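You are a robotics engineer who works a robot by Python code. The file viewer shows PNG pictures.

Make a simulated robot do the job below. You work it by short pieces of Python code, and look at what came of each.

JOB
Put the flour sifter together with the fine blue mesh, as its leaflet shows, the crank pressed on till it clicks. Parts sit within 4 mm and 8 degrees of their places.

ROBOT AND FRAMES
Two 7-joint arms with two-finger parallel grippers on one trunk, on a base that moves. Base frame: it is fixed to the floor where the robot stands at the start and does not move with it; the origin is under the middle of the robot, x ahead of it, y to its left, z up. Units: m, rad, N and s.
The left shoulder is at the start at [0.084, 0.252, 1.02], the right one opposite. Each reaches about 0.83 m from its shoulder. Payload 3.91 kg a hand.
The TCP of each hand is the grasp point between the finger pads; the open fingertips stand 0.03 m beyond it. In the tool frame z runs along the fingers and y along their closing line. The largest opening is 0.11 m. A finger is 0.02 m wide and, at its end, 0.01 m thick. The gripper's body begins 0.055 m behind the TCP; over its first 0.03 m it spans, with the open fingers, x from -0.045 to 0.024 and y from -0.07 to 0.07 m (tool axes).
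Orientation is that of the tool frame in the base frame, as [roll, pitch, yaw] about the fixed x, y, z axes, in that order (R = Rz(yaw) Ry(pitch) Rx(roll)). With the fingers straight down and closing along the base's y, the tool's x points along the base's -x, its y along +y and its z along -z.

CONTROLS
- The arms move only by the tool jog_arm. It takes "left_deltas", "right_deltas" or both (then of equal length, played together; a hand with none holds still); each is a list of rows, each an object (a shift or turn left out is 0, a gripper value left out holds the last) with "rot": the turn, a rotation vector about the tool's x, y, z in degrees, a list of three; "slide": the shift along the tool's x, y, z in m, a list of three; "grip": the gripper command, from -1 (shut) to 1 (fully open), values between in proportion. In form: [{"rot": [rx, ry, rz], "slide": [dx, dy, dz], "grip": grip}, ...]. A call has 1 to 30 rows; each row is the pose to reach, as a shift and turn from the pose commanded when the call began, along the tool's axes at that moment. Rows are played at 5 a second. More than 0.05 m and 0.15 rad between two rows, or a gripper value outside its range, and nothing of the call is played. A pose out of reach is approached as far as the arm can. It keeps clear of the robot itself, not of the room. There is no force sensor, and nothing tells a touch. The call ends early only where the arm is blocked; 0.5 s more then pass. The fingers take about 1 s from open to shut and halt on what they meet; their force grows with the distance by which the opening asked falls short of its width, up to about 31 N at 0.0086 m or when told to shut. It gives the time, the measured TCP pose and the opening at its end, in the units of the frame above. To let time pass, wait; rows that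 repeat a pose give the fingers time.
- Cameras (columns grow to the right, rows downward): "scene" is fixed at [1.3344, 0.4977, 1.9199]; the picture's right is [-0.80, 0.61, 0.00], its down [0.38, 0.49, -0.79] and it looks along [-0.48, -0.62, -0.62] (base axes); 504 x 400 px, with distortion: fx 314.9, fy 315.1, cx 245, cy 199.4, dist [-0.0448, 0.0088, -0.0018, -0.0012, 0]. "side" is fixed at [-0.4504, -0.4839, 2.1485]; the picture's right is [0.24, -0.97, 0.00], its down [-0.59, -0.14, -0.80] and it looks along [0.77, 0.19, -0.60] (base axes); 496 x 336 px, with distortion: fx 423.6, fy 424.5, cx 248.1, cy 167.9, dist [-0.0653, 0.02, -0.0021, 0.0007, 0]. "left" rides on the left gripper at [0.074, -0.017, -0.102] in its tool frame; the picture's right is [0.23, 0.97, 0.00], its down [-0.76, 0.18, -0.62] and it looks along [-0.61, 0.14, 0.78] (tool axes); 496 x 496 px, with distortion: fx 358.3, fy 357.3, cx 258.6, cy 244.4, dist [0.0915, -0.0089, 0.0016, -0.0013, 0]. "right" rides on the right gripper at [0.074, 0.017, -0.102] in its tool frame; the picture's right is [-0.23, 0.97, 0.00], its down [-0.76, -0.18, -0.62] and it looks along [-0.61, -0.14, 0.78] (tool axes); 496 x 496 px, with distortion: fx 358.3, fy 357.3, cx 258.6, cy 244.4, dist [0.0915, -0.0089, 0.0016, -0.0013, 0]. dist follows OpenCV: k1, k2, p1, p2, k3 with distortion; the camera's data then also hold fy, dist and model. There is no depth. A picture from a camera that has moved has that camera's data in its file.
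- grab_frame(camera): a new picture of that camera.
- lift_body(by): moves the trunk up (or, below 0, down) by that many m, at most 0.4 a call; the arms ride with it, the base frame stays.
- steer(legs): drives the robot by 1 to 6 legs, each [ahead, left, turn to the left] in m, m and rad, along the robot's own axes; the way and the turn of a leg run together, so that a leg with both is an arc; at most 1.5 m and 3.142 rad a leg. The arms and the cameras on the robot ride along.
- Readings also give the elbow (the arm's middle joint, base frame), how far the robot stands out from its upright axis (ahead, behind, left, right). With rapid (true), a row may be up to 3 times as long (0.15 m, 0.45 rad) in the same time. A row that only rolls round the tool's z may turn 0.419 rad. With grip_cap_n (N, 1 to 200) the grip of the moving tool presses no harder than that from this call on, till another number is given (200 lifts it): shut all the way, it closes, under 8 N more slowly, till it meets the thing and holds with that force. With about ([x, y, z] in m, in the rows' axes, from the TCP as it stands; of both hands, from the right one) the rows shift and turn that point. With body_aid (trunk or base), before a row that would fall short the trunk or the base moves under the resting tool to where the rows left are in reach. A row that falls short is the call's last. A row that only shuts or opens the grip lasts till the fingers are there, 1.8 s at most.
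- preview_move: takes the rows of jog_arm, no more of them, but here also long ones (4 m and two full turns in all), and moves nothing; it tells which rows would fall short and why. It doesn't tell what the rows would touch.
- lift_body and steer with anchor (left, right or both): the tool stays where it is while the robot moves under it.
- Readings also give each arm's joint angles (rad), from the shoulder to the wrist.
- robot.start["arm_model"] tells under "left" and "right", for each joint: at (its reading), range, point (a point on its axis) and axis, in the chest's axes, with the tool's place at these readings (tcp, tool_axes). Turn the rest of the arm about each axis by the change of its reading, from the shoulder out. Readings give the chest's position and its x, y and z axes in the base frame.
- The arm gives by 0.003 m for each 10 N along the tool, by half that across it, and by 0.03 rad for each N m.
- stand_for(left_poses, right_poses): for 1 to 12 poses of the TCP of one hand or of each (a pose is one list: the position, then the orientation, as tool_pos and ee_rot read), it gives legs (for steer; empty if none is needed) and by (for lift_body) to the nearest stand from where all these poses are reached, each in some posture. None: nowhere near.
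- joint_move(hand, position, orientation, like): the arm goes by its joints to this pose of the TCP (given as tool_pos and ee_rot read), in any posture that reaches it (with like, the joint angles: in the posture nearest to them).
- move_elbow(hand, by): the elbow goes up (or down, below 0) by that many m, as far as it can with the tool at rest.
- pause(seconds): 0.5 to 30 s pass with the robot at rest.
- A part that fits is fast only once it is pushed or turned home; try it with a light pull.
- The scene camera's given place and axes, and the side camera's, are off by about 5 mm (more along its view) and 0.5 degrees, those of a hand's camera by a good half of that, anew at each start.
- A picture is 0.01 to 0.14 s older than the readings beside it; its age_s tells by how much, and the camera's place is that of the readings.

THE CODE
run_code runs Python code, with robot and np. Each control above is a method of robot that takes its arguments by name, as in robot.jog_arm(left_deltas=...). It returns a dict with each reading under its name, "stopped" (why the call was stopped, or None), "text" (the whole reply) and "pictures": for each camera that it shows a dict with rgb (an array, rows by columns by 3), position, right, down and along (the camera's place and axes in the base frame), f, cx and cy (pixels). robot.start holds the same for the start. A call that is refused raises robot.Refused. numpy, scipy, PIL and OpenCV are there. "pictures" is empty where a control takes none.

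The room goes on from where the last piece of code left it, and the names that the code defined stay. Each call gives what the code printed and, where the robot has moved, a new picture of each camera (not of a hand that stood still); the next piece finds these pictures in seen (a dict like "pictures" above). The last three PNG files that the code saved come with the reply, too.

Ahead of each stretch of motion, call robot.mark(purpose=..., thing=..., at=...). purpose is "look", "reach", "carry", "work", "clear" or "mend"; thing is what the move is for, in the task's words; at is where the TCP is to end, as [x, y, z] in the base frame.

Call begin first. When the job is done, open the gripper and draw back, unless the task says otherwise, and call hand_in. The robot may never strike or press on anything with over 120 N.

Request:
begin()

```text
The code runs in /workdir/runs/start0.
time: 0.0
left_tool_pos: [0.4444, 0.3515, 1.1564]
left_ee_rot: [3.142, 0.0, -3.141]
left_gripper_width: 0.11
left_joint angles: [0.342, 2.377, 0.674, 1.566, -0.777, 1.791, -2.665]
left_elbow: [0.1681, 0.4709, 1.2577]
right_tool_pos: [0.3918, -0.4073, 1.1017]
right_ee_rot: [-3.141, 0.0, 3.141]
right_gripper_width: 0.1097
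right_joint angles: [0.56, 2.138, 0.487, 1.824, 2.243, -1.78, 0.485]
right_elbow: [0.1173, -0.5236, 1.2083]
trunk travel left (down, up): [-0.28, 0.235]
robot x, y, heading: [0.0005, -0.0025, 0.002]
stands out: [0.494, 0.318, 0.549, 0.604]
chest position: [0.0669, -0.0011, 1.0316]
chest axes: [[0.8224, 0.0, -0.5689], [0.0, 1.0, 0.0], [0.5689, 0.0, 0.8224]]
at 0 s; pictures: scene, right, left, side
```

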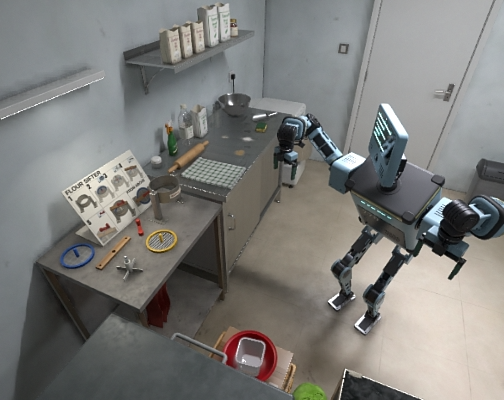

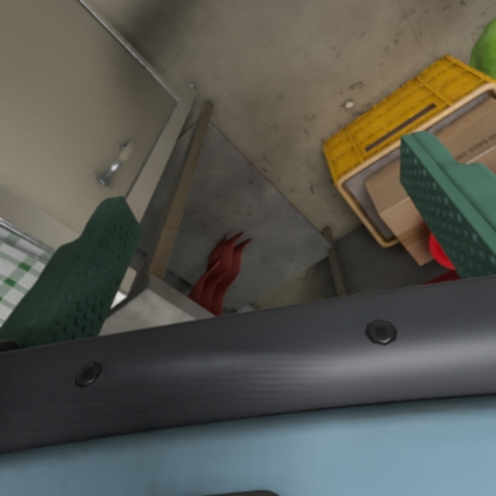

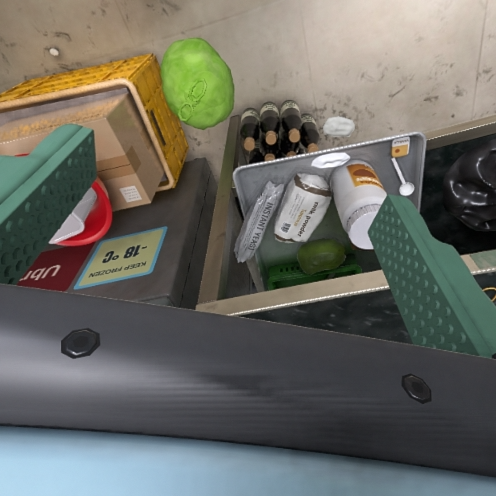

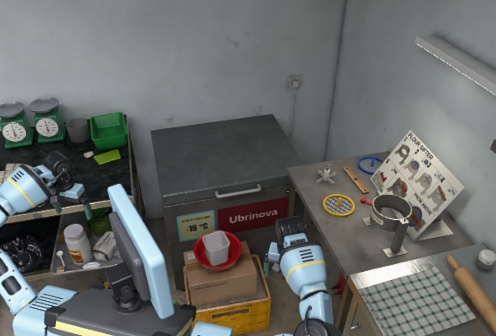

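```python
import cv2, numpy as np
from PIL import Image
print(robot.start.keys())
for k,v in robot.start.items():
    if k not in('pictures','text'): print(k, v)
P=robot.start['pictures']
for k,v in P.items(): print(k,{a:b for a,b in v.items() if a!='rgb'})
def crop(rgb,x0,y0,x1,y1,s,name):
    im=cv2.resize(np.ascontiguousarray(rgb[y0:y1,x0:x1]),None,fx=s,fy=s,interpolation=cv2.INTER_CUBIC)
    Image.fromarray(im).save(name)
crop(P['scene']['rgb'],30,130,240,320,5,'a.png')
crop(P['side']['rgb'],290,115,490,280,5,'b.png')
```

```text
dict_keys(['stopped', 'text', 'time', 'left_tool_pos', 'left_ee_rot', 'left_gripper_width', 'left_joint angles', 'left_elbow', 'right_tool_pos', 'right_ee_rot', 'right_gripper_width', 'right_joint angles', 'right_elbow', 'trunk travel left (down, up)', 'robot x, y, heading', 'stands out', 'chest position', 'chest axes', 'pictures', 'arm_model'])
stopped None
time 0.0
left_tool_pos [0.4444, 0.3515, 1.1564]
left_ee_rot [3.142, 0.0, -3.141]
left_gripper_width 0.11
left_joint angles [0.342, 2.377, 0.674, 1.566, -0.777, 1.791, -2.665]
left_elbow [0.1681, 0.4709, 1.2577]
right_tool_pos [0.3918, -0.4073, 1.1017]
right_ee_rot [-3.141, 0.0, 3.141]
right_gripper_width 0.1097
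right_joint angles [0.56, 2.138, 0.487, 1.824, 2.243, -1.78, 0.485]
right_elbow [0.1173, -0.5236, 1.2083]
trunk travel left (down, up) [-0.28, 0.235]
robot x, y, heading [0.0005, -0.0025, 0.002]
stands out [0.494, 0.318, 0.549, 0.604]
chest position [0.0669, -0.0011, 1.0316]
chest axes [[0.8224, 0.0, -0.5689], [0.0, 1.0, 0.0], [0.5689, 0.0, 0.8224]]
arm_model {'left': {'at': [0.34278, 2.37784, 0.6744, 1.56521, -0.77632, 1.79053, -2.66477], 'range': [[-1.15192, 2.96706], [-0.40143, 2.56563], [-2.56563, 2.56563], [0.03491, 2.51327], [-2.86234, 2.86234], [-2.00713, 2.00713], [-3.00197, 3.00197]], 'point': [[0.02, 0.182, 0.0], [0.02, 0.252, 0.0], [-0.0042, 0.3211, 0.0679], [-0.0431, 0.4687, 0.2464], [0.0074, 0.4455, 0.3329], [0.1305, 0.3521, 0.4735], [0.1618, 0.3521, 0.4283]], 'axis': [[0.0, -1.0, 0.0], [0.9418, 0.0, 0.3362], [0.2428, -0.6916, -0.6802], [0.7697, 0.5642, -0.2989], [-0.5891, 0.4471, -0.6731], [0.3767, 0.8889, 0.2607], [-0.5692, 0.0001, 0.8222]], 'slides': [False, False, False, False, False, False, False], 'tcp': [0.2387, 0.3521, 0.3173], 'tool_axes': [[-0.8222, -0.0008, -0.5692], [-0.0006, 1.0, -0.0005], [0.5692, -0.0001, -0.8222]]}, 'right': {'at': [0.56025, 2.13855, 0.48695, 1.82457, 2.24275, -1.78024, 0.4845], 'range': [[-1.15192, 2.96706], [-0.40143, 2.56563], [-2.56563, 2.56563], [0.03491, 2.51327], [-2.86234, 2.86234], [-2.00713, 2.00713], [-3.00197, 3.00197]], 'point': [[0.02, -0.182, 0.0], [0.02, -0.252, 0.0], [-0.0085, -0.3362, 0.0455], [-0.0589, -0.525, 0.1757], [-0.0048, -0.5029, 0.2602], [0.1191, -0.4078, 0.3989], [0.1504, -0.4078, 0.3537]], 'axis': [[0.0, -1.0, 0.0], [-0.8471, 0.0, -0.5314], [-0.2858, -0.8431, 0.4555], [-0.7924, 0.4752, 0.3825], [0.5934, 0.4552, 0.6638], [0.3827, -0.8851, 0.2649], [0.5693, 0.0001, -0.8221]], 'slides': [False, False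, False, False, False, False, False], 'tcp': [0.2273, -0.4078, 0.2427], 'tool_axes': [[-0.8221, 0.0003, -0.5693], [0.0002, 1.0, 0.0003], [0.5693, 0.0001, -0.8221]]}}
scene {'position': array([1.3344, 0.4977, 1.9199]), 'right': array([-0.7954,  0.6061,  0.    ]), 'down': array([ 0.3753,  0.4925, -0.7853]), 'along': array([-0.476 , -0.6246, -0.6192]), 'f': 314.9, 'cx': 245.0, 'cy': 199.4, 'fy': 315.1, 'dist': array([-0.0448,  0.0088, -0.0018, -0.0012,  0.    ]), 'model': 'radial', 'age_s': 0.083}
right {'position': array([ 0.3198, -0.3919,  1.2031]), 'right': array([2.260e-01, 9.741e-01, 4.000e-04]), 'down': array([ 0.7606, -0.1768,  0.6246]), 'along': array([ 0.6085, -0.1409, -0.781 ]), 'f': 358.3, 'cx': 258.6, 'cy': 244.4, 'fy': 357.3, 'dist': array([ 0.0915, -0.0089,  0.0016, -0.0013,  0.    ]), 'model': 'radial', 'age_s': 0.041}
left {'position': array([0.3718, 0.3343, 1.2588]), 'right': array([-0.2282,  0.9736, -0.001 ]), 'down': array([0.7614, 0.1791, 0.6231]), 'along': array([ 0.6068,  0.1415, -0.7821]), 'f': 358.3, 'cx': 258.6, 'cy': 244.4, 'fy': 357.3, 'dist': array([ 0.0915, -0.0089,  0.0016, -0.0013,  0.    ]), 'model': 'radial', 'age_s': 0.034}
side {'position': array([-0.4504, -0.4839,  2.1485]), 'right': array([ 0.2375, -0.9714,  0.    ]), 'down': array([-0.587 , -0.1435, -0.7968]), 'along': array([ 0.774 ,  0.1893, -0.6043]), 'f': 423.6, 'cx': 248.1, 'cy': 167.9, 'fy': 424.5, 'dist': array([-0.0653,  0.02  , -0.0021,  0.0007,  0.    ]), 'model': 'radial', 'age_s': 0.06}
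at 0 s; pictures: a.png, b.png
```

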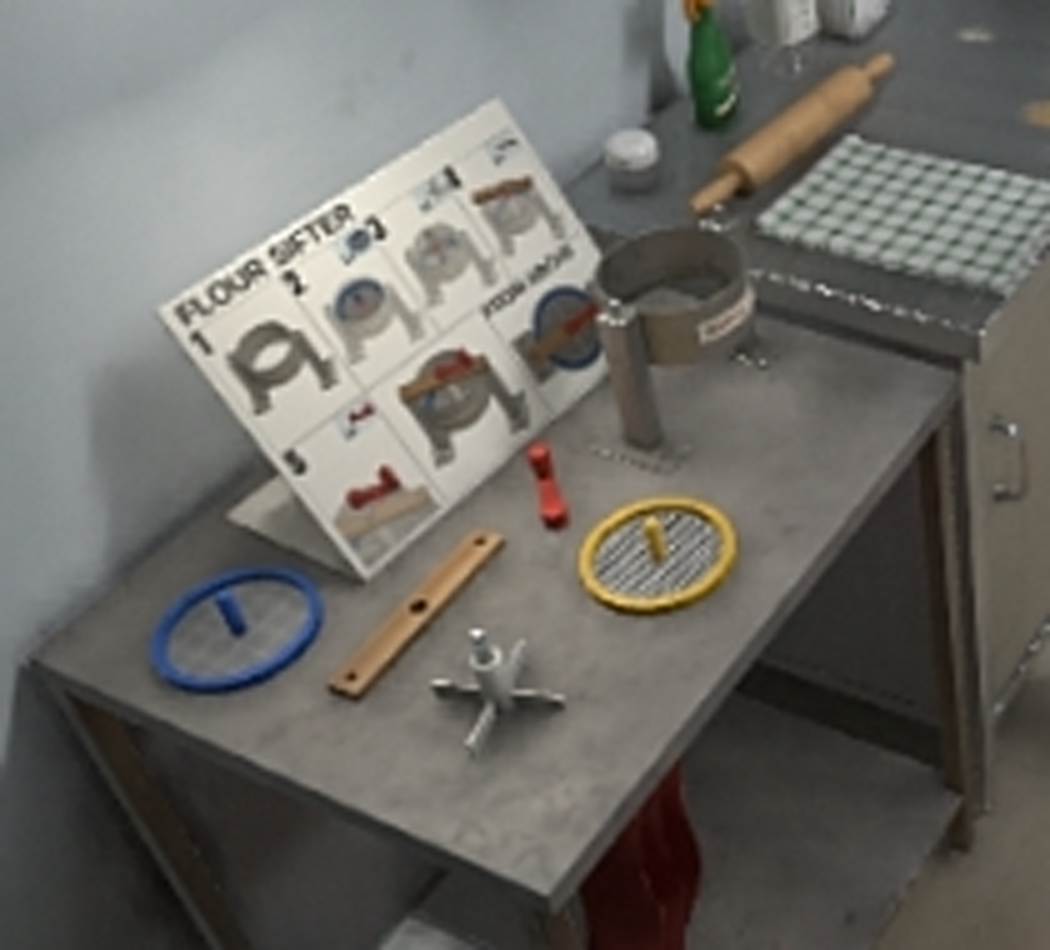

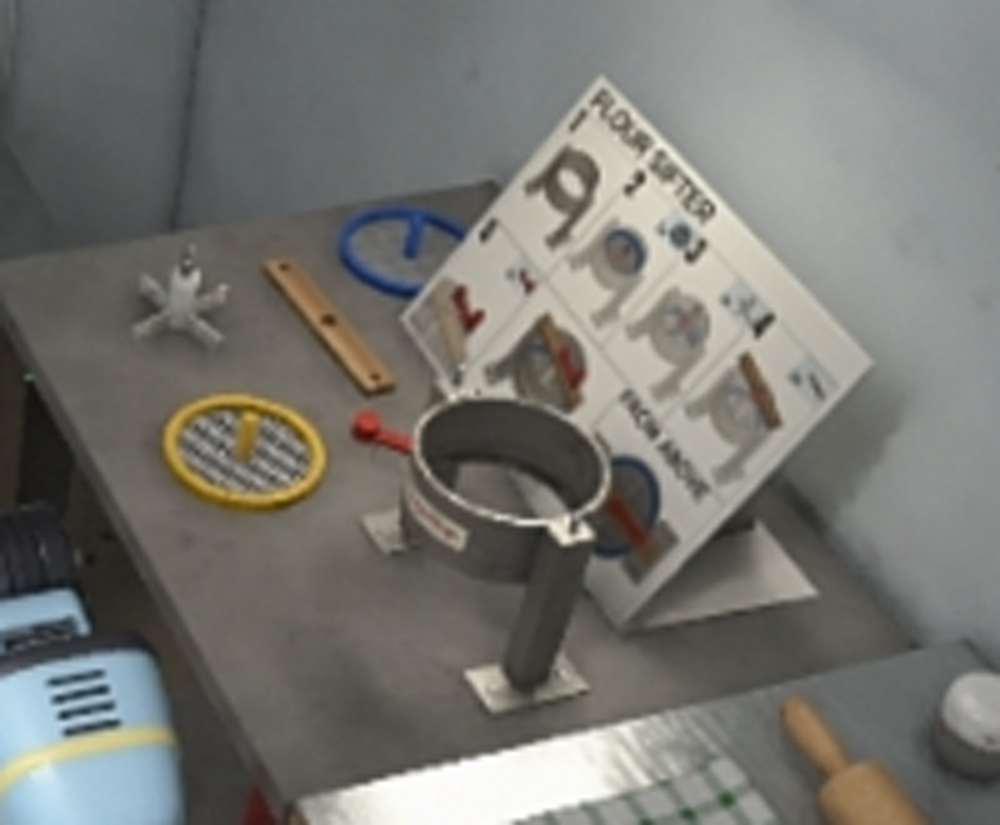

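```python
from scipy.spatial.transform import Rotation as Rot
def K_of(c): return np.array([[c['f'],0,c['cx']],[0,c.get('fy',c['f']),c['cy']],[0,0,1.]])
def Rc(c): 
    M=np.array([c['right'],c['down'],c['along']]).T
    u,s,vt=np.linalg.svd(M); return u@vt
def ray(c,u,v):
    p=cv2.undistortPoints(np.array([[[u,v]]],float),K_of(c),np.array(c['dist'],float))[0,0]
    d=Rc(c)@np.array([p[0],p[1],1.]); return np.array(c['position'],float),d/np.linalg.norm(d)
def proj(c,X):
    X=np.atleast_2d(np.array(X,float)); Y=(X-np.array(c['position']))@Rc(c)
    p,_=cv2.projectPoints(Y,np.zeros(3),np.zeros(3),K_of(c),np.array(c['dist'],float)); return p[:,0]
def tri(obs):
    A=np.zeros((3,3));b=np.zeros(3);rs=[]
    for c,u,v in obs:
        o,d=ray(c,u,v);M=np.eye(3)-np.outer(d,d);A+=M;b+=M@o;rs.append((o,M))
    X=np.linalg.solve(A,b); return X,[round(float(np.linalg.norm(M@(X-o))),4) for o,M in rs]
def onz(c,u,v,z):
    o,d=ray(c,u,v); return o+d*(z-o[2])/d[2]
def avg(cam,n=8):
    fr=[]
    for i in range(n):
        r=robot.grab_frame(camera=cam); c=r['pictures'][cam]; fr.append(c['rgb'].astype(float))
    c=dict(c); c['rgb']=np.clip(np.mean(fr,0)+.5,0,255).astype(np.uint8); c['sd']=np.std(fr,0).mean(); return c
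S=avg('scene'); D=avg('side'); print(S['sd'],D['sd'])
def sa(x,y): return (S,30+(x+.5)/5-.5,130+(y+.5)/5-.5)
def sb(x,y): return (D,290+(x+.5)/5-.5,115+(y+.5)/5-.5)
np.set_printoptions(precision=4,suppress=True)
for n,a,b in [('yellow top',(652,523),(250,415)),('yellow base',(659,556),(243,457)),('blue top',(223,598),(418,218)),('blue base',(238,631),(410,255)),
 ('bar mid',(418,606),(329,320)),('bar h1',(350,677),(285,266)),('bar h2',(481,541),(376,377)),('rotor top',(477,634),(190,250)),
 ('leaf TL',(157,309),(601,75)),('leaf TR',(498,97),(875,364)),('leaf BL',(365,580),(401,320)),('table far',(25,660),(497,180)),('crank knob',(553,510),(365,425))]:
    print(n,*tri([sa(*a),sb(*b)]))
crop(S['rgb'],55,140,165,255,9,'a.png')
crop(D['rgb'],360,120,475,265,7,'b.png')
```

```text
0.7353222971976886 0.6911331286726318
yellow top [ 1.0212 -0.5449  0.9125] [0.0034, 0.0034]
yellow base [ 1.0199 -0.5467  0.8657] [0.0056, 0.0056]
blue top [ 1.3621 -0.6873  0.9119] [0.0019, 0.0019]
blue base [ 1.3624 -0.6883  0.8671] [0.0035, 0.0035]
bar mid [ 1.2235 -0.6115  0.8762] [0.0037, 0.0037]
bar h1 [ 1.2987 -0.5647  0.8778] [0.0035, 0.0035]
bar h2 [ 1.148  -0.6581  0.8751] [0.0034, 0.0034]
rotor top [ 1.203  -0.4713  0.9512] [0.0044, 0.0044]
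leaf TL [ 1.3143 -0.8144  1.1281] [0.0016, 0.0016]
leaf TR [ 0.9424 -0.9999  1.122 ] [0.0017, 0.0017]
leaf BL [ 1.2509 -0.681   0.8681] [0.0037, 0.0037]
table far [ 1.5265 -0.7773  0.861 ] [0.0008, 0.0008]
crank knob [ 1.0772 -0.6516  0.8769] [0.0058, 0.0058]
at 0 s; pictures: a.png, b.png
```

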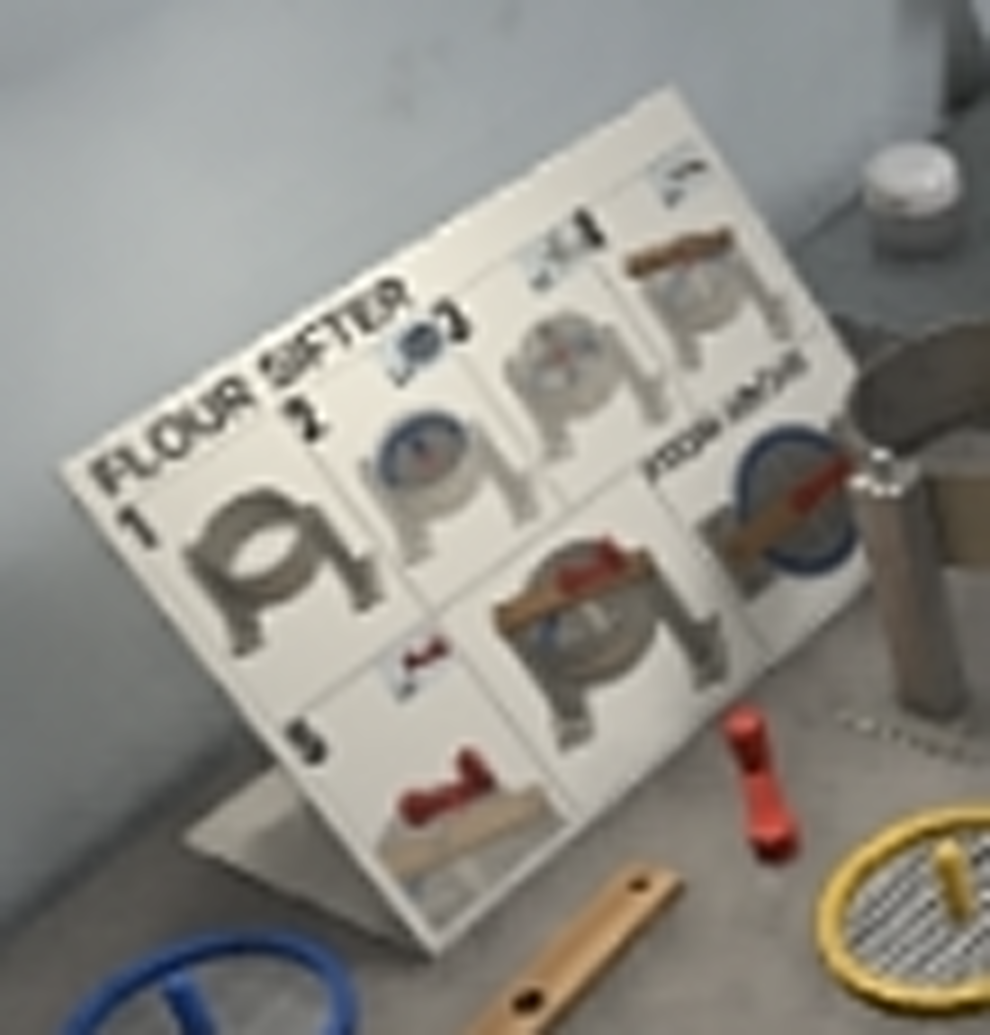

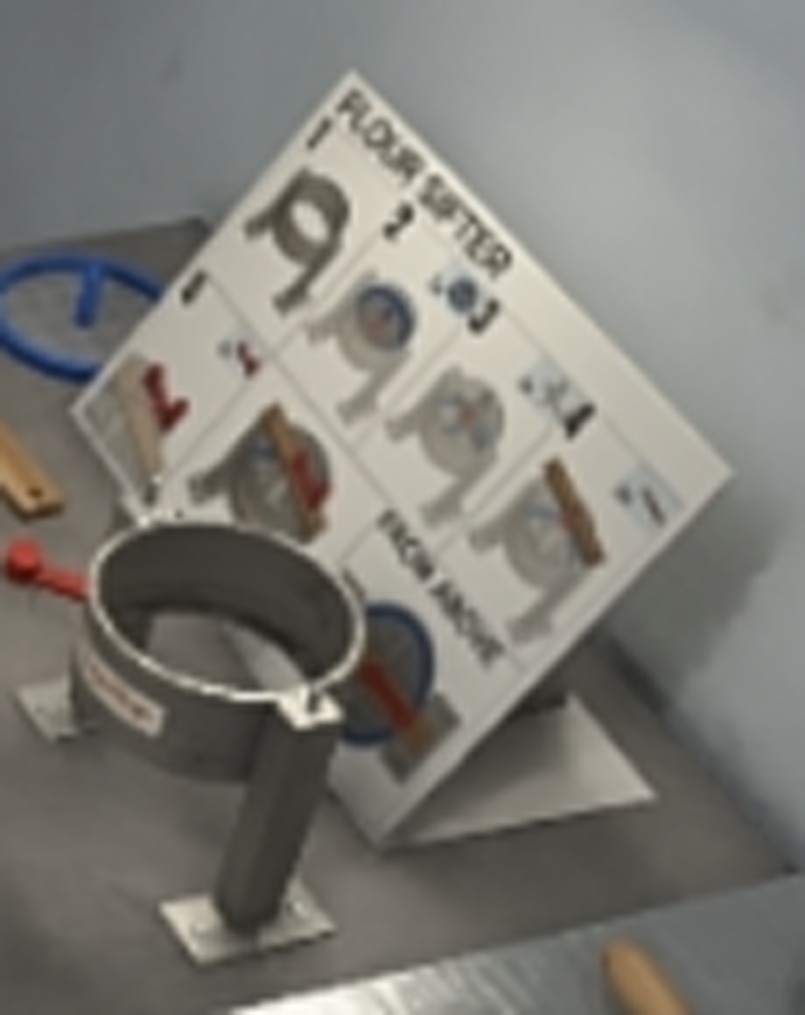

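```python
def ortho(c,o,ex,ey,w,h,res):
    # image: x along ex, y along ey from the origin o
    gx,gy=np.meshgrid(np.arange(int(w/res)),np.arange(int(h/res)))
    X=np.array(o)+gx[...,None]*res*np.array(ex)+gy[...,None]*res*np.array(ey)
    p=proj(c,X.reshape(-1,3)).reshape(gx.shape+(2,)).astype(np.float32)
    return cv2.remap(np.ascontiguousarray(c['rgb']),p[...,0],p[...,1],cv2.INTER_CUBIC)
def grid(im,o,res,step=0.1):
    # plan: up = +x, left = +y
    im=im.copy();h,w=im.shape[:2]
    for x in np.arange(np.floor(o[0]/step)*step,o[0]-h*res,-step):
        r=int((o[0]-x)/res);cv2.line(im,(0,r),(w,r),(0,255,255),1);cv2.putText(im,'%.1f'%x,(2,r-2),0,.4,(255,255,0),1)
    for y in np.arange(np.floor(o[1]/step)*step,o[1]-w*res,-step):
        r=int((o[1]-y)/res);cv2.line(im,(r,0),(r,h),(0,255,255),1);cv2.putText(im,'%.1f'%y,(r+2,12),0,.4,(255,255,0),1)
    return im
o=[1.65,0.0,0.863]
ims=[grid(ortho(c,o,[0,-1,0],[-1,0,0],1.3,1.3,0.0018),o,0.0018) for c in (S,D)]
Image.fromarray(np.hstack(ims)).save('a.png')
o=[1.5,0.8,0.0]
ims=[grid(ortho(c,o,[0,-1,0],[-1,0,0],2.0,2.0,0.003),o,0.003,.2) for c in (S,D)]
Image.fromarray(np.hstack(ims)).save('b.png')
TL=np.array([1.3143,-0.8144,1.1281]);TR=np.array([0.9424,-0.9999,1.122]);BL=np.array([1.2509,-0.681,0.8681])
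ex=(TR-TL)/np.linalg.norm(TR-TL);ey=(BL-TL)/np.linalg.norm(BL-TL);print(ex,ey,ex@ey,np.degrees(np.arctan2(ex[1],ex[0])))
Image.fromarray(np.vstack([ortho(c,TL-.01*ex-.01*ey,ex,ey,.44,.32,.0005) for c in (S,D)])).save('c.png')
```

```text
[-0.8948 -0.4463 -0.0147] [-0.212   0.4461 -0.8695] 0.003369316388639491 -153.49043810027038
at 0 s; pictures: a.png, b.png, c.png
```

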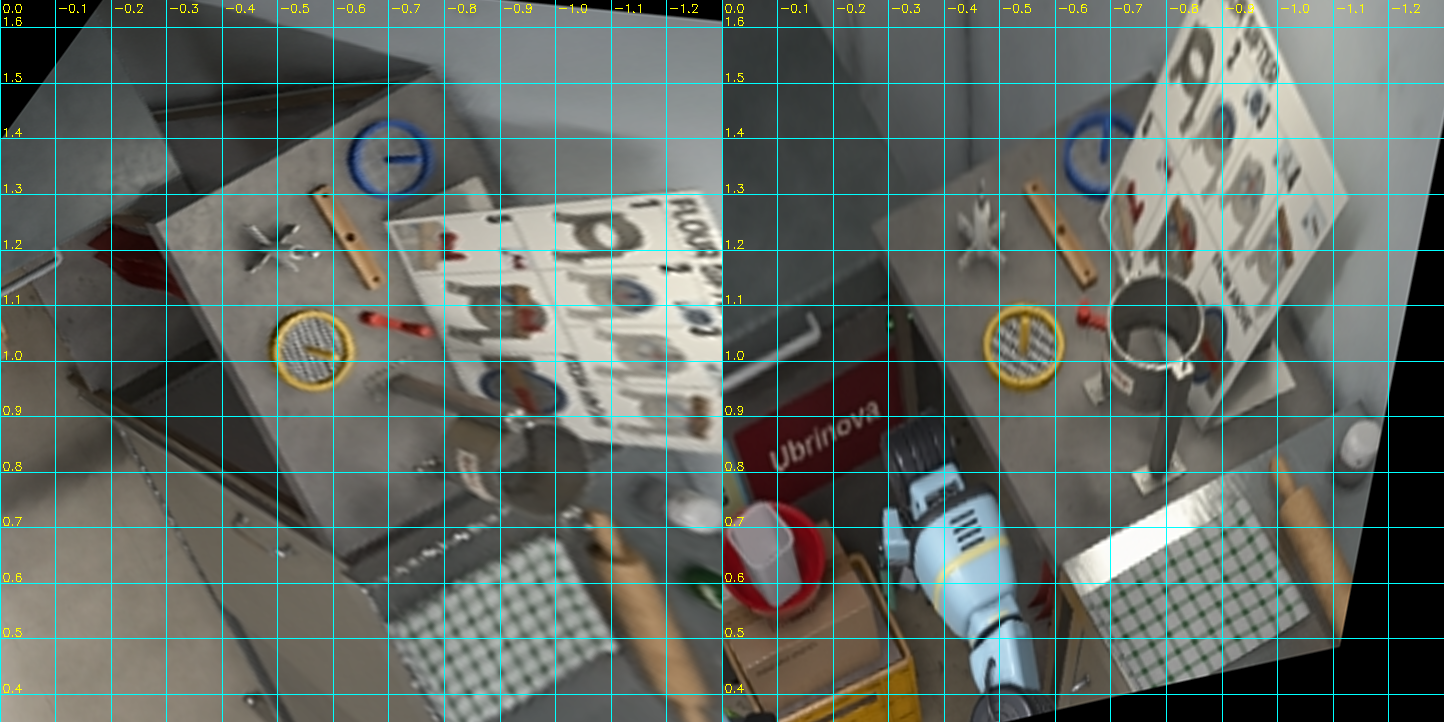

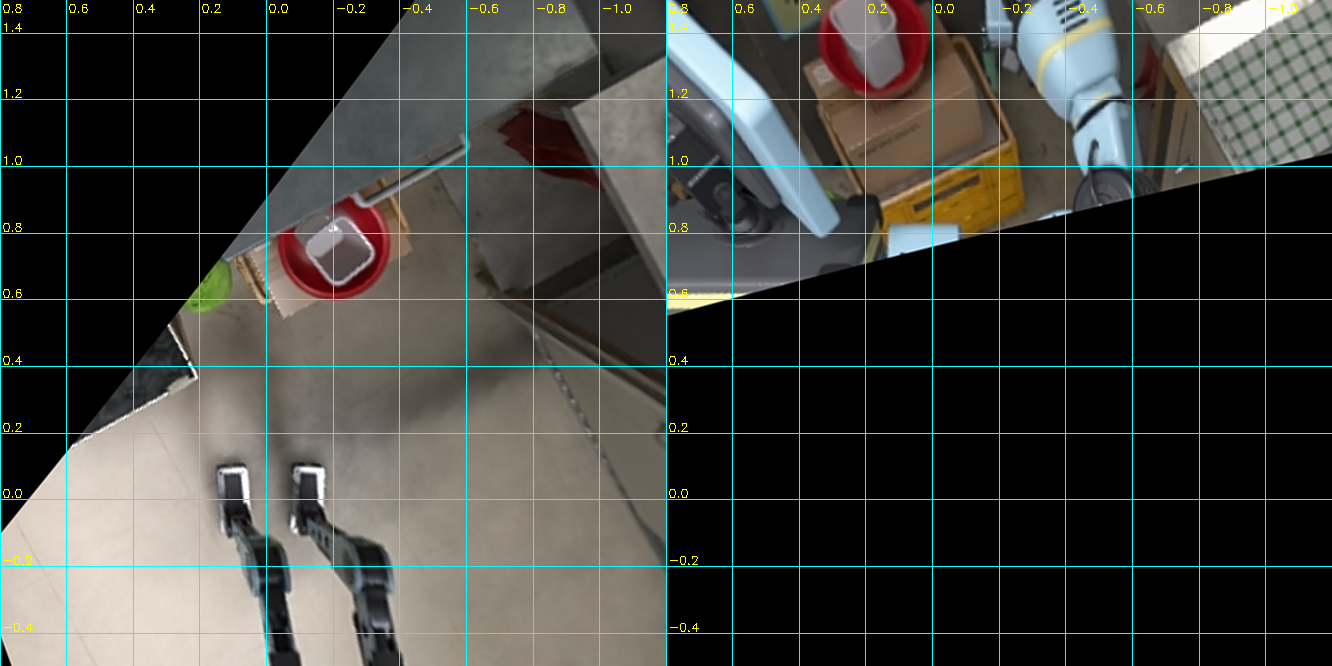

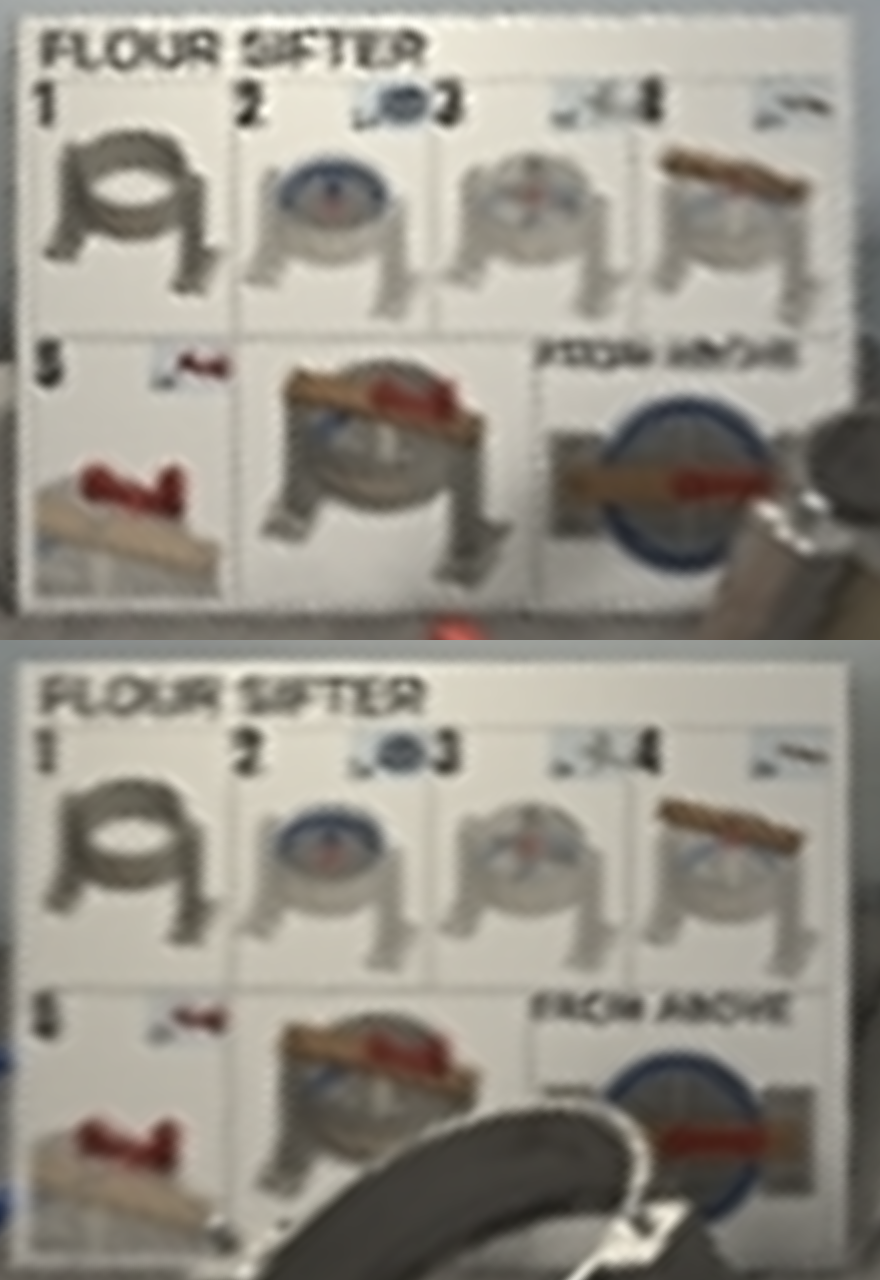

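```python
crop(S['rgb'],150,240,450,400,4,'a.png')
crop(D['rgb'],130,110,380,336,4,'b.png')
```

```text
at 0 s; pictures: a.png, b.png
```

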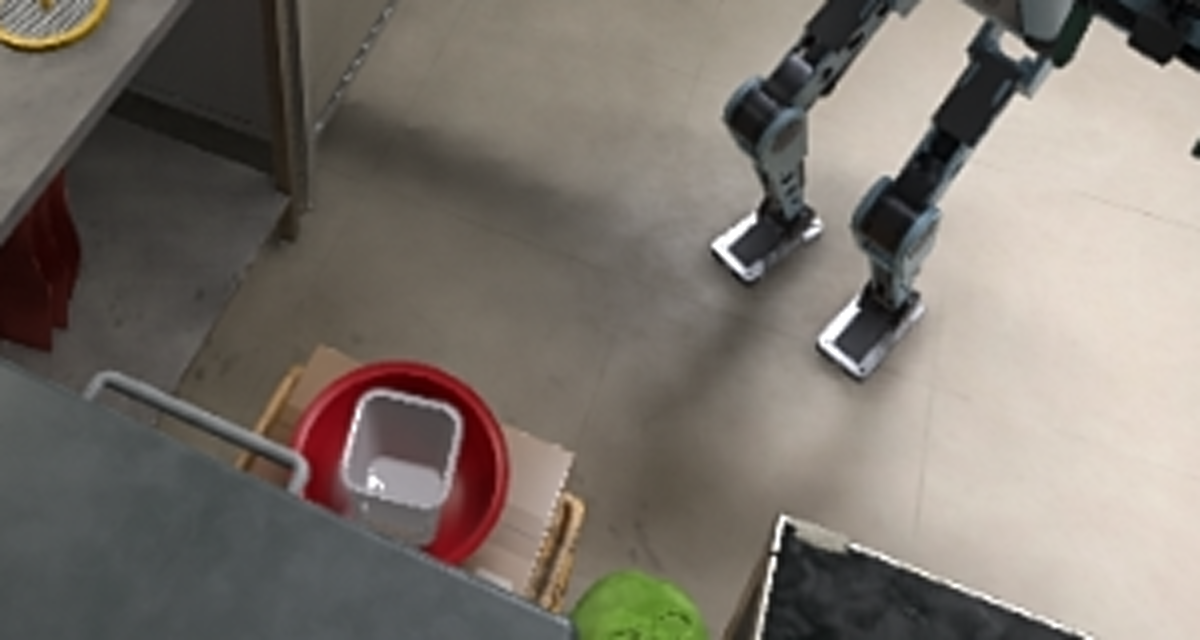

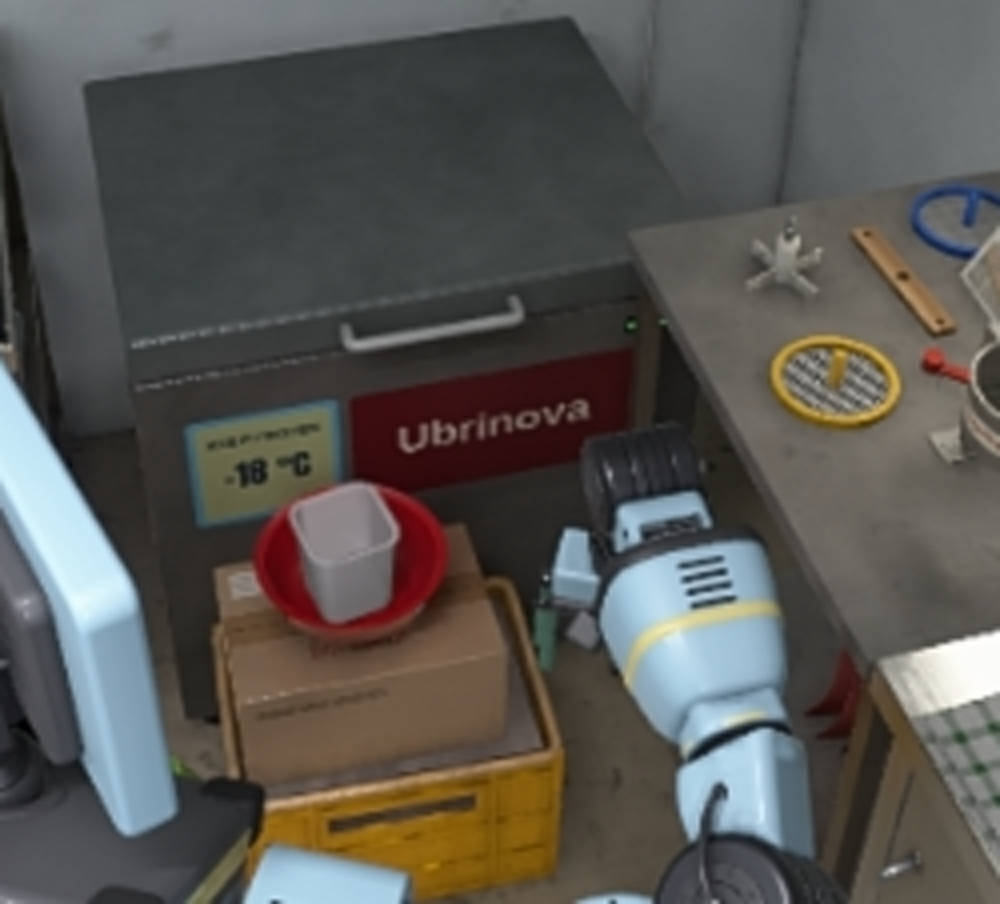

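```python
th=np.radians(26.5); U=np.array([np.cos(th),np.sin(th),0]); V=np.array([np.sin(th),-np.cos(th),0])
def uv(X): return np.array([X@U,X@V,X[2]])
def W(u,v,z): return u*U+v*V+np.array([0,0,z])
def s4(x,y): return (S,150+(x+.5)/4-.5,240+(y+.5)/4-.5)
def d4(x,y): return (D,130+(x+.5)/4-.5,110+(y+.5)/4-.5)
for n,a,b in [('box FR',(323,345),(506,650)),('box FL',(573,452),(236,703)),('crate FR',(300,367),(563,752)),('basin',(400,467),(350,555)),('tub',(403,445),(345,520)),('handle R',(103,377),(520,320)),('handle L',(302,465),(350,347))]:
    X,e=tri([s4(*a),d4(*b)]);print(n,X,uv(X),e)
for n,p in [('crate floor',onz(*d4(555,875),0)),('table leg',onz(*s4(290,240),0)),('table FL',onz(*d4(630,233),.862)),('cab corner',onz(*d4(877,662),.9)),('black corner',onz(*s4(783,517),.85))]:
    print(n,p,uv(p))
for n,a,b in [('pinL',(618,306),(460,378)),('pinR',(737,218),(575,522)),('cab',(980,325),(297,805))]:
    X,e=tri([sa(*a),sb(*b)]);print(n,X,uv(X),e)
for n,p in [('blue',[1.362,-.688,.9]),('rotor',[1.203,-.471,.9]),('bar',[1.2235,-.6115,.87]),('crank',[1.077,-.6516,.877]),('TL',TL),('TR',TR),('BL',BL)]: print(n,uv(np.array(p)))
```

```text
box FR [ 0.8865 -0.2027  0.4625] [0.7029 0.5769 0.4625] [0.0047, 0.0047]
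box FL [0.7307 0.0909 0.4636] [0.6945 0.2446 0.4636] [0.0112, 0.0112]
crate FR [ 0.8779 -0.2812  0.2878] [0.6602 0.6433 0.2878] [0.0029, 0.0029]
basin [0.9258 0.0064 0.5406] [0.8314 0.4073 0.5406] [0.0073, 0.0073]
tub [0.9271 0.0112 0.6014] [0.8347 0.4037 0.6014] [0.0065, 0.0065]
handle R [ 1.167  -0.1551  0.7638] [0.9751 0.6595 0.7638] [0.0072, 0.0072]
handle L [1.0617 0.0351 0.7681] [0.9658 0.4423 0.7681] [0.0095, 0.0095]
crate floor [ 0.8754 -0.2771  0.    ] [0.6597 0.6386 0.    ]
table leg [ 0.6776 -0.6296  0.    ] [0.3254 0.8658 0.    ]
table FL [ 1.2441 -0.2715  0.862 ] [0.9923 0.7981 0.862 ]
cab corner [ 0.603  -0.6081  0.9   ] [0.2683 0.8132 0.9   ]
black corner [0.7959 0.3381 0.85  ] [0.8631 0.0525 0.85  ]
pinL [ 0.9593 -0.7029  1.0368] [0.5448 1.0571 1.0368] [0.0024, 0.0024]
pinR [ 0.7992 -0.7822  1.0354] [0.3663 1.0566 1.0354] [0.0049, 0.0049]
cab [ 0.6073 -0.6151  0.901 ] [0.269  0.8214 0.901 ] [0.0083, 0.0083]
blue [0.9119 1.2234 0.9   ]
rotor [0.8664 0.9583 0.9   ]
bar [0.8221 1.0932 0.87  ]
crank [0.6731 1.0637 0.877 ]
TL [0.8128 1.3153 1.1281]
TR [0.3972 1.3153 1.122 ]
BL [0.8156 1.1676 0.8681]
at 0 s; pictures: none, as the robot has not moved
```

```python
from scipy.optimize import least_squares
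AM=robot.start['arm_model']
def fk(hand,q):
    m=AM[hand];T=np.eye(4);pts=[]
    for i in range(7):
        p=np.array(m['point'][i]);a=np.array(m['axis'][i]);R=Rot.from_rotvec(a/np.linalg.norm(a)*(q[i]-m['at'][i])).as_matrix()
        pts.append(T[:3,:3]@p+T[:3,3]);A=np.eye(4);A[:3,:3]=R;A[:3,3]=p-R@p;T=T@A
    return T[:3,:3]@np.array(m['tcp'])+T[:3,3],T[:3,:3]@np.array(m['tool_axes']).T,pts
def Rdown(psi):
    # fingers down, tool -x pointing along heading psi (base frame)
    return Rot.from_euler('xyz',[np.pi,0,psi+np.pi]).as_matrix()
HV=th-np.pi/2
def pose6(p,R): return [float(x) for x in list(p)+list(Rot.from_matrix(R).as_euler('xyz'))]
CH=np.array(robot.start['chest axes']).T; CP=np.array(robot.start['chest position'])
def ik(hand,p,R,stand,q0):
    Rb=Rot.from_euler('z',stand[2]).as_matrix();pc=CH.T@(Rb.T@(p-np.array([stand[0],stand[1],0]))-CP);Rcc=CH.T@Rb.T@R
    rg=np.array(AM[hand]['range'])
    def f(q):
        a,b,_=fk(hand,q);return np.r_[(a-pc)*10,Rot.from_matrix(Rcc.T@b).as_rotvec()*2,0.01*(q-q0)]
    s=least_squares(f,q0,bounds=(rg[:,0],rg[:,1]));return s.x,np.linalg.norm(s.fun[:3])/10
key={'blue':(W(.912,1.223,.91),HV),'bluehi':(W(.912,1.2,1.1),HV),'body':(W(.4555,1.057,1.0),HV),'bodyhi':(W(.4555,1.057,1.16),HV),'rotor':(W(.866,.958,.92),HV),'bar':(W(.822,1.093,.89),HV+np.pi/2),'bar-':(W(.822,1.093,.89),HV-np.pi/2),'barb':(W(.4555,1.057,1.06),HV+np.pi/2),'barb-':(W(.4555,1.057,1.06),HV-np.pi/2),'crank':(W(.65,1.11,.89),HV)}
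print(robot.stand_for(left_poses=[pose6(p,Rdown(a)) for k,(p,a) in key.items() if '-' not in k]))
for st in [(0.40,0.60,0),(0.40,0.59,-12)]:
    P0=W(st[0],st[1],0);stand=(P0[0],P0[1],HV+np.radians(st[2]));print(st,stand)
    for k,(p,a) in key.items():
        q,e=ik('left',p,Rdown(a),stand,np.array(AM['left']['at']));print('  ',k,q.round(2),round(e,4))
crop(S['rgb'],280,90,504,345,4,'a.png')
```

```text
{'stopped': None, 'text': 'legs: None\nby: None', 'legs': None, 'by': None, 'pictures': {}}
(0.4, 0.6, 0) (np.float64(0.6256924325066953), np.float64(-0.3584814917172915), np.float64(-1.1082840750163991))
   blue [-0.8   2.22  1.54  1.01 -1.57  1.68 -3.  ] 0.0093
   bluehi [-0.47  2.31  1.56  0.88 -1.57  1.99 -3.  ] 0.0221
   body [-0.54  2.57  1.57  1.93 -1.16  1.51 -1.77] 0.0322
   bodyhi [-0.23  2.57  1.57  1.7  -0.9   1.62 -1.91] 0.0519
   rotor [ 0.85  2.15 -0.33  2.14 -1.1   1.24 -2.82] 0.0
   bar [ 0.12  2.44  0.08  1.79 -0.82  0.99 -1.33] 0.0
   bar- [ 0.24  2.57 -0.34  2.19 -2.34  0.03 -3.  ] 0.0485
   barb [-0.41  2.57  1.57  1.85 -1.05  1.55 -0.25] 0.0374
   barb- [-0.58  2.57  1.81  1.98 -1.2   1.66 -3.  ] 0.0474
   crank [-0.15  2.52  0.63  1.86 -1.    1.09 -2.35] 0.0
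(0.4, 0.59, -12) (np.float64(0.6212304543755972), np.float64(-0.3495321481012713), np.float64(-1.3177235852557188))
   blue [-0.68  1.88  1.43  1.16 -1.57  1.71 -3.  ] 0.0067
   bluehi [-0.17  2.03  1.21  1.   -1.51  2.01 -3.  ] 0.0179
   body [-0.09  2.57  1.03  1.94 -0.9   1.36 -1.84] 0.0
   bodyhi [-0.22  2.57  1.57  1.59 -0.91  1.9  -1.79] 0.007
   rotor [ 1.13  2.42 -0.83  2.2  -1.01  1.1  -3.  ] 0.0
   bar [ 0.41  2.45 -0.4   1.9  -0.71  0.87 -1.47] 0.0
   bar- [ 0.25  2.57 -0.7   1.85 -2.86 -0.69 -2.44] 0.0367
   barb [-0.07  2.57  1.14  1.82 -0.84  1.53 -0.3 ] 0.0
   barb- [-0.72  2.56  2.    1.87 -1.19  2.01 -3.  ] 0.0129
   crank [ 0.05  2.19  0.46  2.02 -1.16  1.2  -2.25] 0.0
at 0 s; pictures: scene, side, a.png
```

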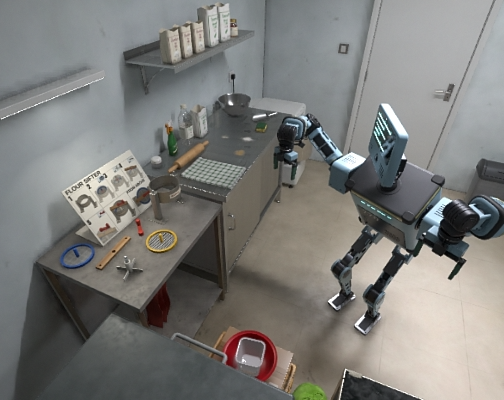

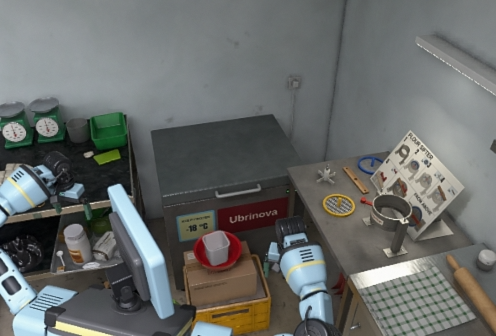

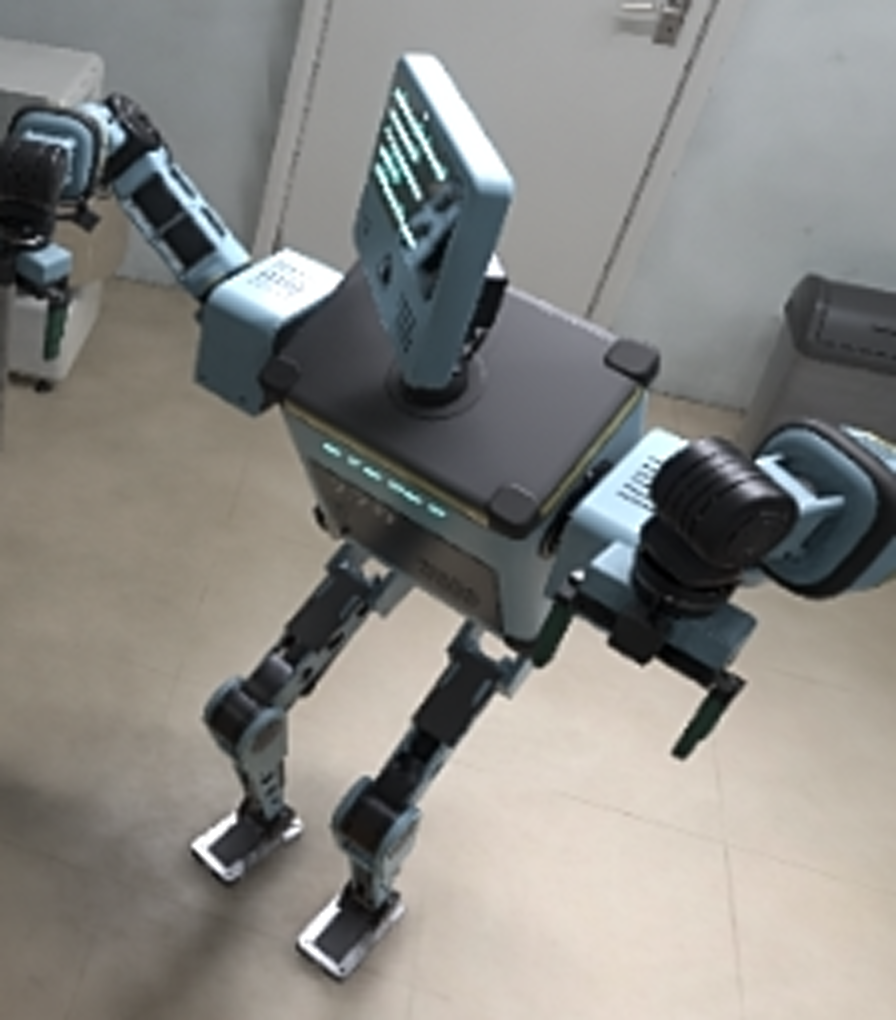

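```python
r=np.radians
key={'blue':(W(.912,1.223,.91),HV+r(25)),'bluehi':(W(.88,1.15,1.08),HV+r(25)),'body':(W(.4555,1.057,1.0),HV),'bodyhi':(W(.4555,1.057,1.16),HV),'rotor':(W(.866,.958,.92),HV+r(25)),'bar':(W(.822,1.093,.89),HV+np.pi/2),'barb':(W(.4555,1.057,1.08),HV+np.pi/2),'crank':(W(.65,1.11,.89),HV)}
for ks in [list(key),['body','bodyhi','barb'],['blue','bluehi'],['blue','body'],['rotor','bar','crank','body','barb']]:
    o=robot.stand_for(left_poses=[pose6(key[k][0],Rdown(key[k][1])) for k in ks]);print(ks,o['legs'],o['by'])
for (cx,cz,bow) in [(0.0,1.267,0),(0.04,1.19,17)]:
  CP=np.array([cx,0,cz]);CH=Rot.from_euler('y',r(bow)).as_matrix()
  for st in [(0.40,0.63,0),(0.40,0.63,-12)]:
    P0=W(st[0],st[1],0);stand=(P0[0],P0[1],HV+np.radians(st[2]));print(cx,cz,bow,st)
    for k,(p,a) in key.items():
        q,e=ik('left',p,Rdown(a),stand,np.array([.5,1.5,0,1.6,-1,1.2,-2.3]));print('  ',k,q.round(2),round(e,4))
```

```text
['blue', 'bluehi', 'body', 'bodyhi', 'rotor', 'bar', 'barb', 'crank'] None None
['body', 'bodyhi', 'barb'] [[0.3, -0.525, 0.0], [0.0, 0.0, -1.047]] 0.1
['blue', 'bluehi'] None None
['blue', 'body'] None None
['rotor', 'bar', 'crank', 'body', 'barb'] [[0.525, -0.3, 0.0], [0.0, 0.0, -1.571]] 0.0
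0.0 1.267 0 (0.4, 0.63, 0)
   blue [ 1.26  0.52 -1.37  0.24 -1.68  1.3  -3.  ] 0.0045
   bluehi [ 1.11  0.93 -0.79  1.28 -1.96  1.87 -2.52] 0.0
   body [ 1.04  0.32 -1.15  1.74 -2.04  1.86 -1.89] 0.0
   bodyhi [ 1.39  0.3  -1.1   1.74 -1.68  2.01 -1.77] 0.0
   rotor [ 0.12  1.4  -0.49  1.96 -1.88  1.3  -2.22] 0.0
   bar [ 0.6   0.9  -0.68  1.5  -2.11  1.57 -1.23] 0.0
   barb [ 1.16  0.29 -1.06  1.77 -1.92  2.01 -0.27] 0.0
   crank [ 0.81  0.66 -1.    1.57 -2.15  1.6  -2.42] 0.0
0.0 1.267 0 (0.4, 0.63, -12)
   blue [ 0.86  0.97 -0.77  0.83 -1.97  1.45 -2.77] 0.0
   bluehi [ 0.71  1.3  -0.48  1.51 -1.79  1.8  -2.43] 0.0
   body [ 0.93  0.55 -1.02  1.95 -2.03  1.91 -1.76] 0.0
   bodyhi [ 1.36  0.56 -1.06  1.95 -1.59  2.01 -1.6 ] 0.0
   rotor [ 0.07  1.88 -0.91  2.09 -1.7   0.7  -2.08] 0.0
   bar [ 0.2   1.24 -0.47  1.69 -1.93  1.36 -1.09] 0.0
   barb [ 1.1   0.54 -0.99  1.98 -1.84  2.01 -0.1 ] 0.0
   crank [ 0.58  0.93 -0.81  1.78 -2.11  1.57 -2.3 ] 0.0
0.04 1.19 17 (0.4, 0.63, 0)
   blue [ 1.38  0.81 -0.83  0.93 -2.06  1.66 -2.73] 0.0
   bluehi [-0.36  2.3   0.34  1.44 -0.93  1.26 -2.58] 0.0
   body [ 1.46  0.32 -1.09  1.92 -1.85  2.01 -1.7 ] 0.0
   bodyhi [ 1.92  0.32 -1.13  1.78 -1.41  2.01 -1.62] 0.0
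   rotor [ 0.33  1.85 -0.48  2.17 -1.58  1.05 -2.17] 0.0
   bar [ 0.84  1.03 -0.53  1.78 -2.    1.74 -1.12] 0.0
   barb [ 1.69  0.32 -1.11  1.88 -1.61  2.01 -0.06] 0.0
   crank [ 1.11  0.74 -0.88  1.85 -2.06  1.82 -2.29] 0.0
0.04 1.19 17 (0.4, 0.63, -12)
   blue [-0.71  2.09  0.27  1.19 -0.93  1.   -2.73] 0.0
   bluehi [ 0.19  1.93  0.01  1.62 -1.22  1.45 -2.45] 0.0
   body [ 1.39  0.58 -1.01  2.13 -1.78  2.01 -1.54] 0.0
   bodyhi [ 1.92  0.59 -1.1   1.99 -1.31  2.01 -1.46] 0.0
   rotor [ 0.51  2.19 -1.04  2.27 -1.46  0.63 -2.26] 0.0
   bar [ 0.22  1.64 -0.3   1.94 -1.65  1.2  -0.99] 0.0
   barb [ 1.66  0.59 -1.05  2.09 -1.52  2.01  0.1 ] 0.0
   crank [ 0.84  1.04 -0.64  2.05 -1.99  1.74 -2.19] 0.0
at 0 s; pictures: scene, side
```

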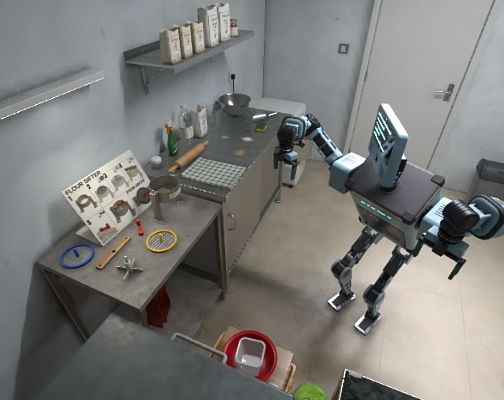

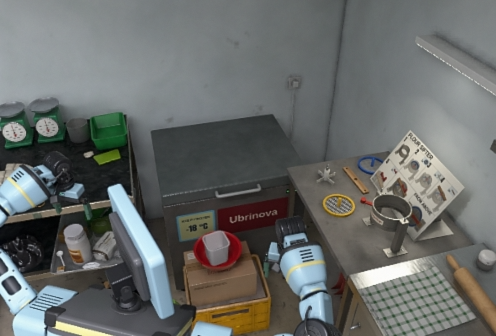

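```python
robot.mark(purpose="reach",thing="fine blue mesh",at=[1.362,-0.688,0.90])
o=robot.lift_body(by=0.16);print(o['text']);last=o
```

```text
time: 2.5
left_tool_pos: [0.4453, 0.3515, 1.3158]
left_ee_rot: [-3.14, -0.002, -3.139]
left_gripper_width: 0.11
left_joint angles: [0.021, 2.428, 0.703, 1.445, -0.792, 1.785, -2.714]
left_elbow: [0.167, 0.4554, 1.4186]
right_tool_pos: [0.3939, -0.4085, 1.259]
right_ee_rot: [-3.141, 0.0, 3.14]
right_gripper_width: 0.1097
right_joint angles: [0.251, 2.231, 0.464, 1.724, 2.267, -1.705, 0.408]
right_elbow: [0.1045, -0.5077, 1.3906]
trunk travel left (down, up): [-0.44, 0.075]
robot x, y, heading: [0.0006, -0.0025, 0.002]
stands out: [0.495, 0.28, 0.534, 0.586]
chest position: [0.0338, -0.0003, 1.1889]
chest axes: [[0.9263, 0.0, -0.3769], [0.0, 1.0, 0.0001], [0.3769, -0.0001, 0.9263]]
at 3 s; pictures: scene, right, left, side
```

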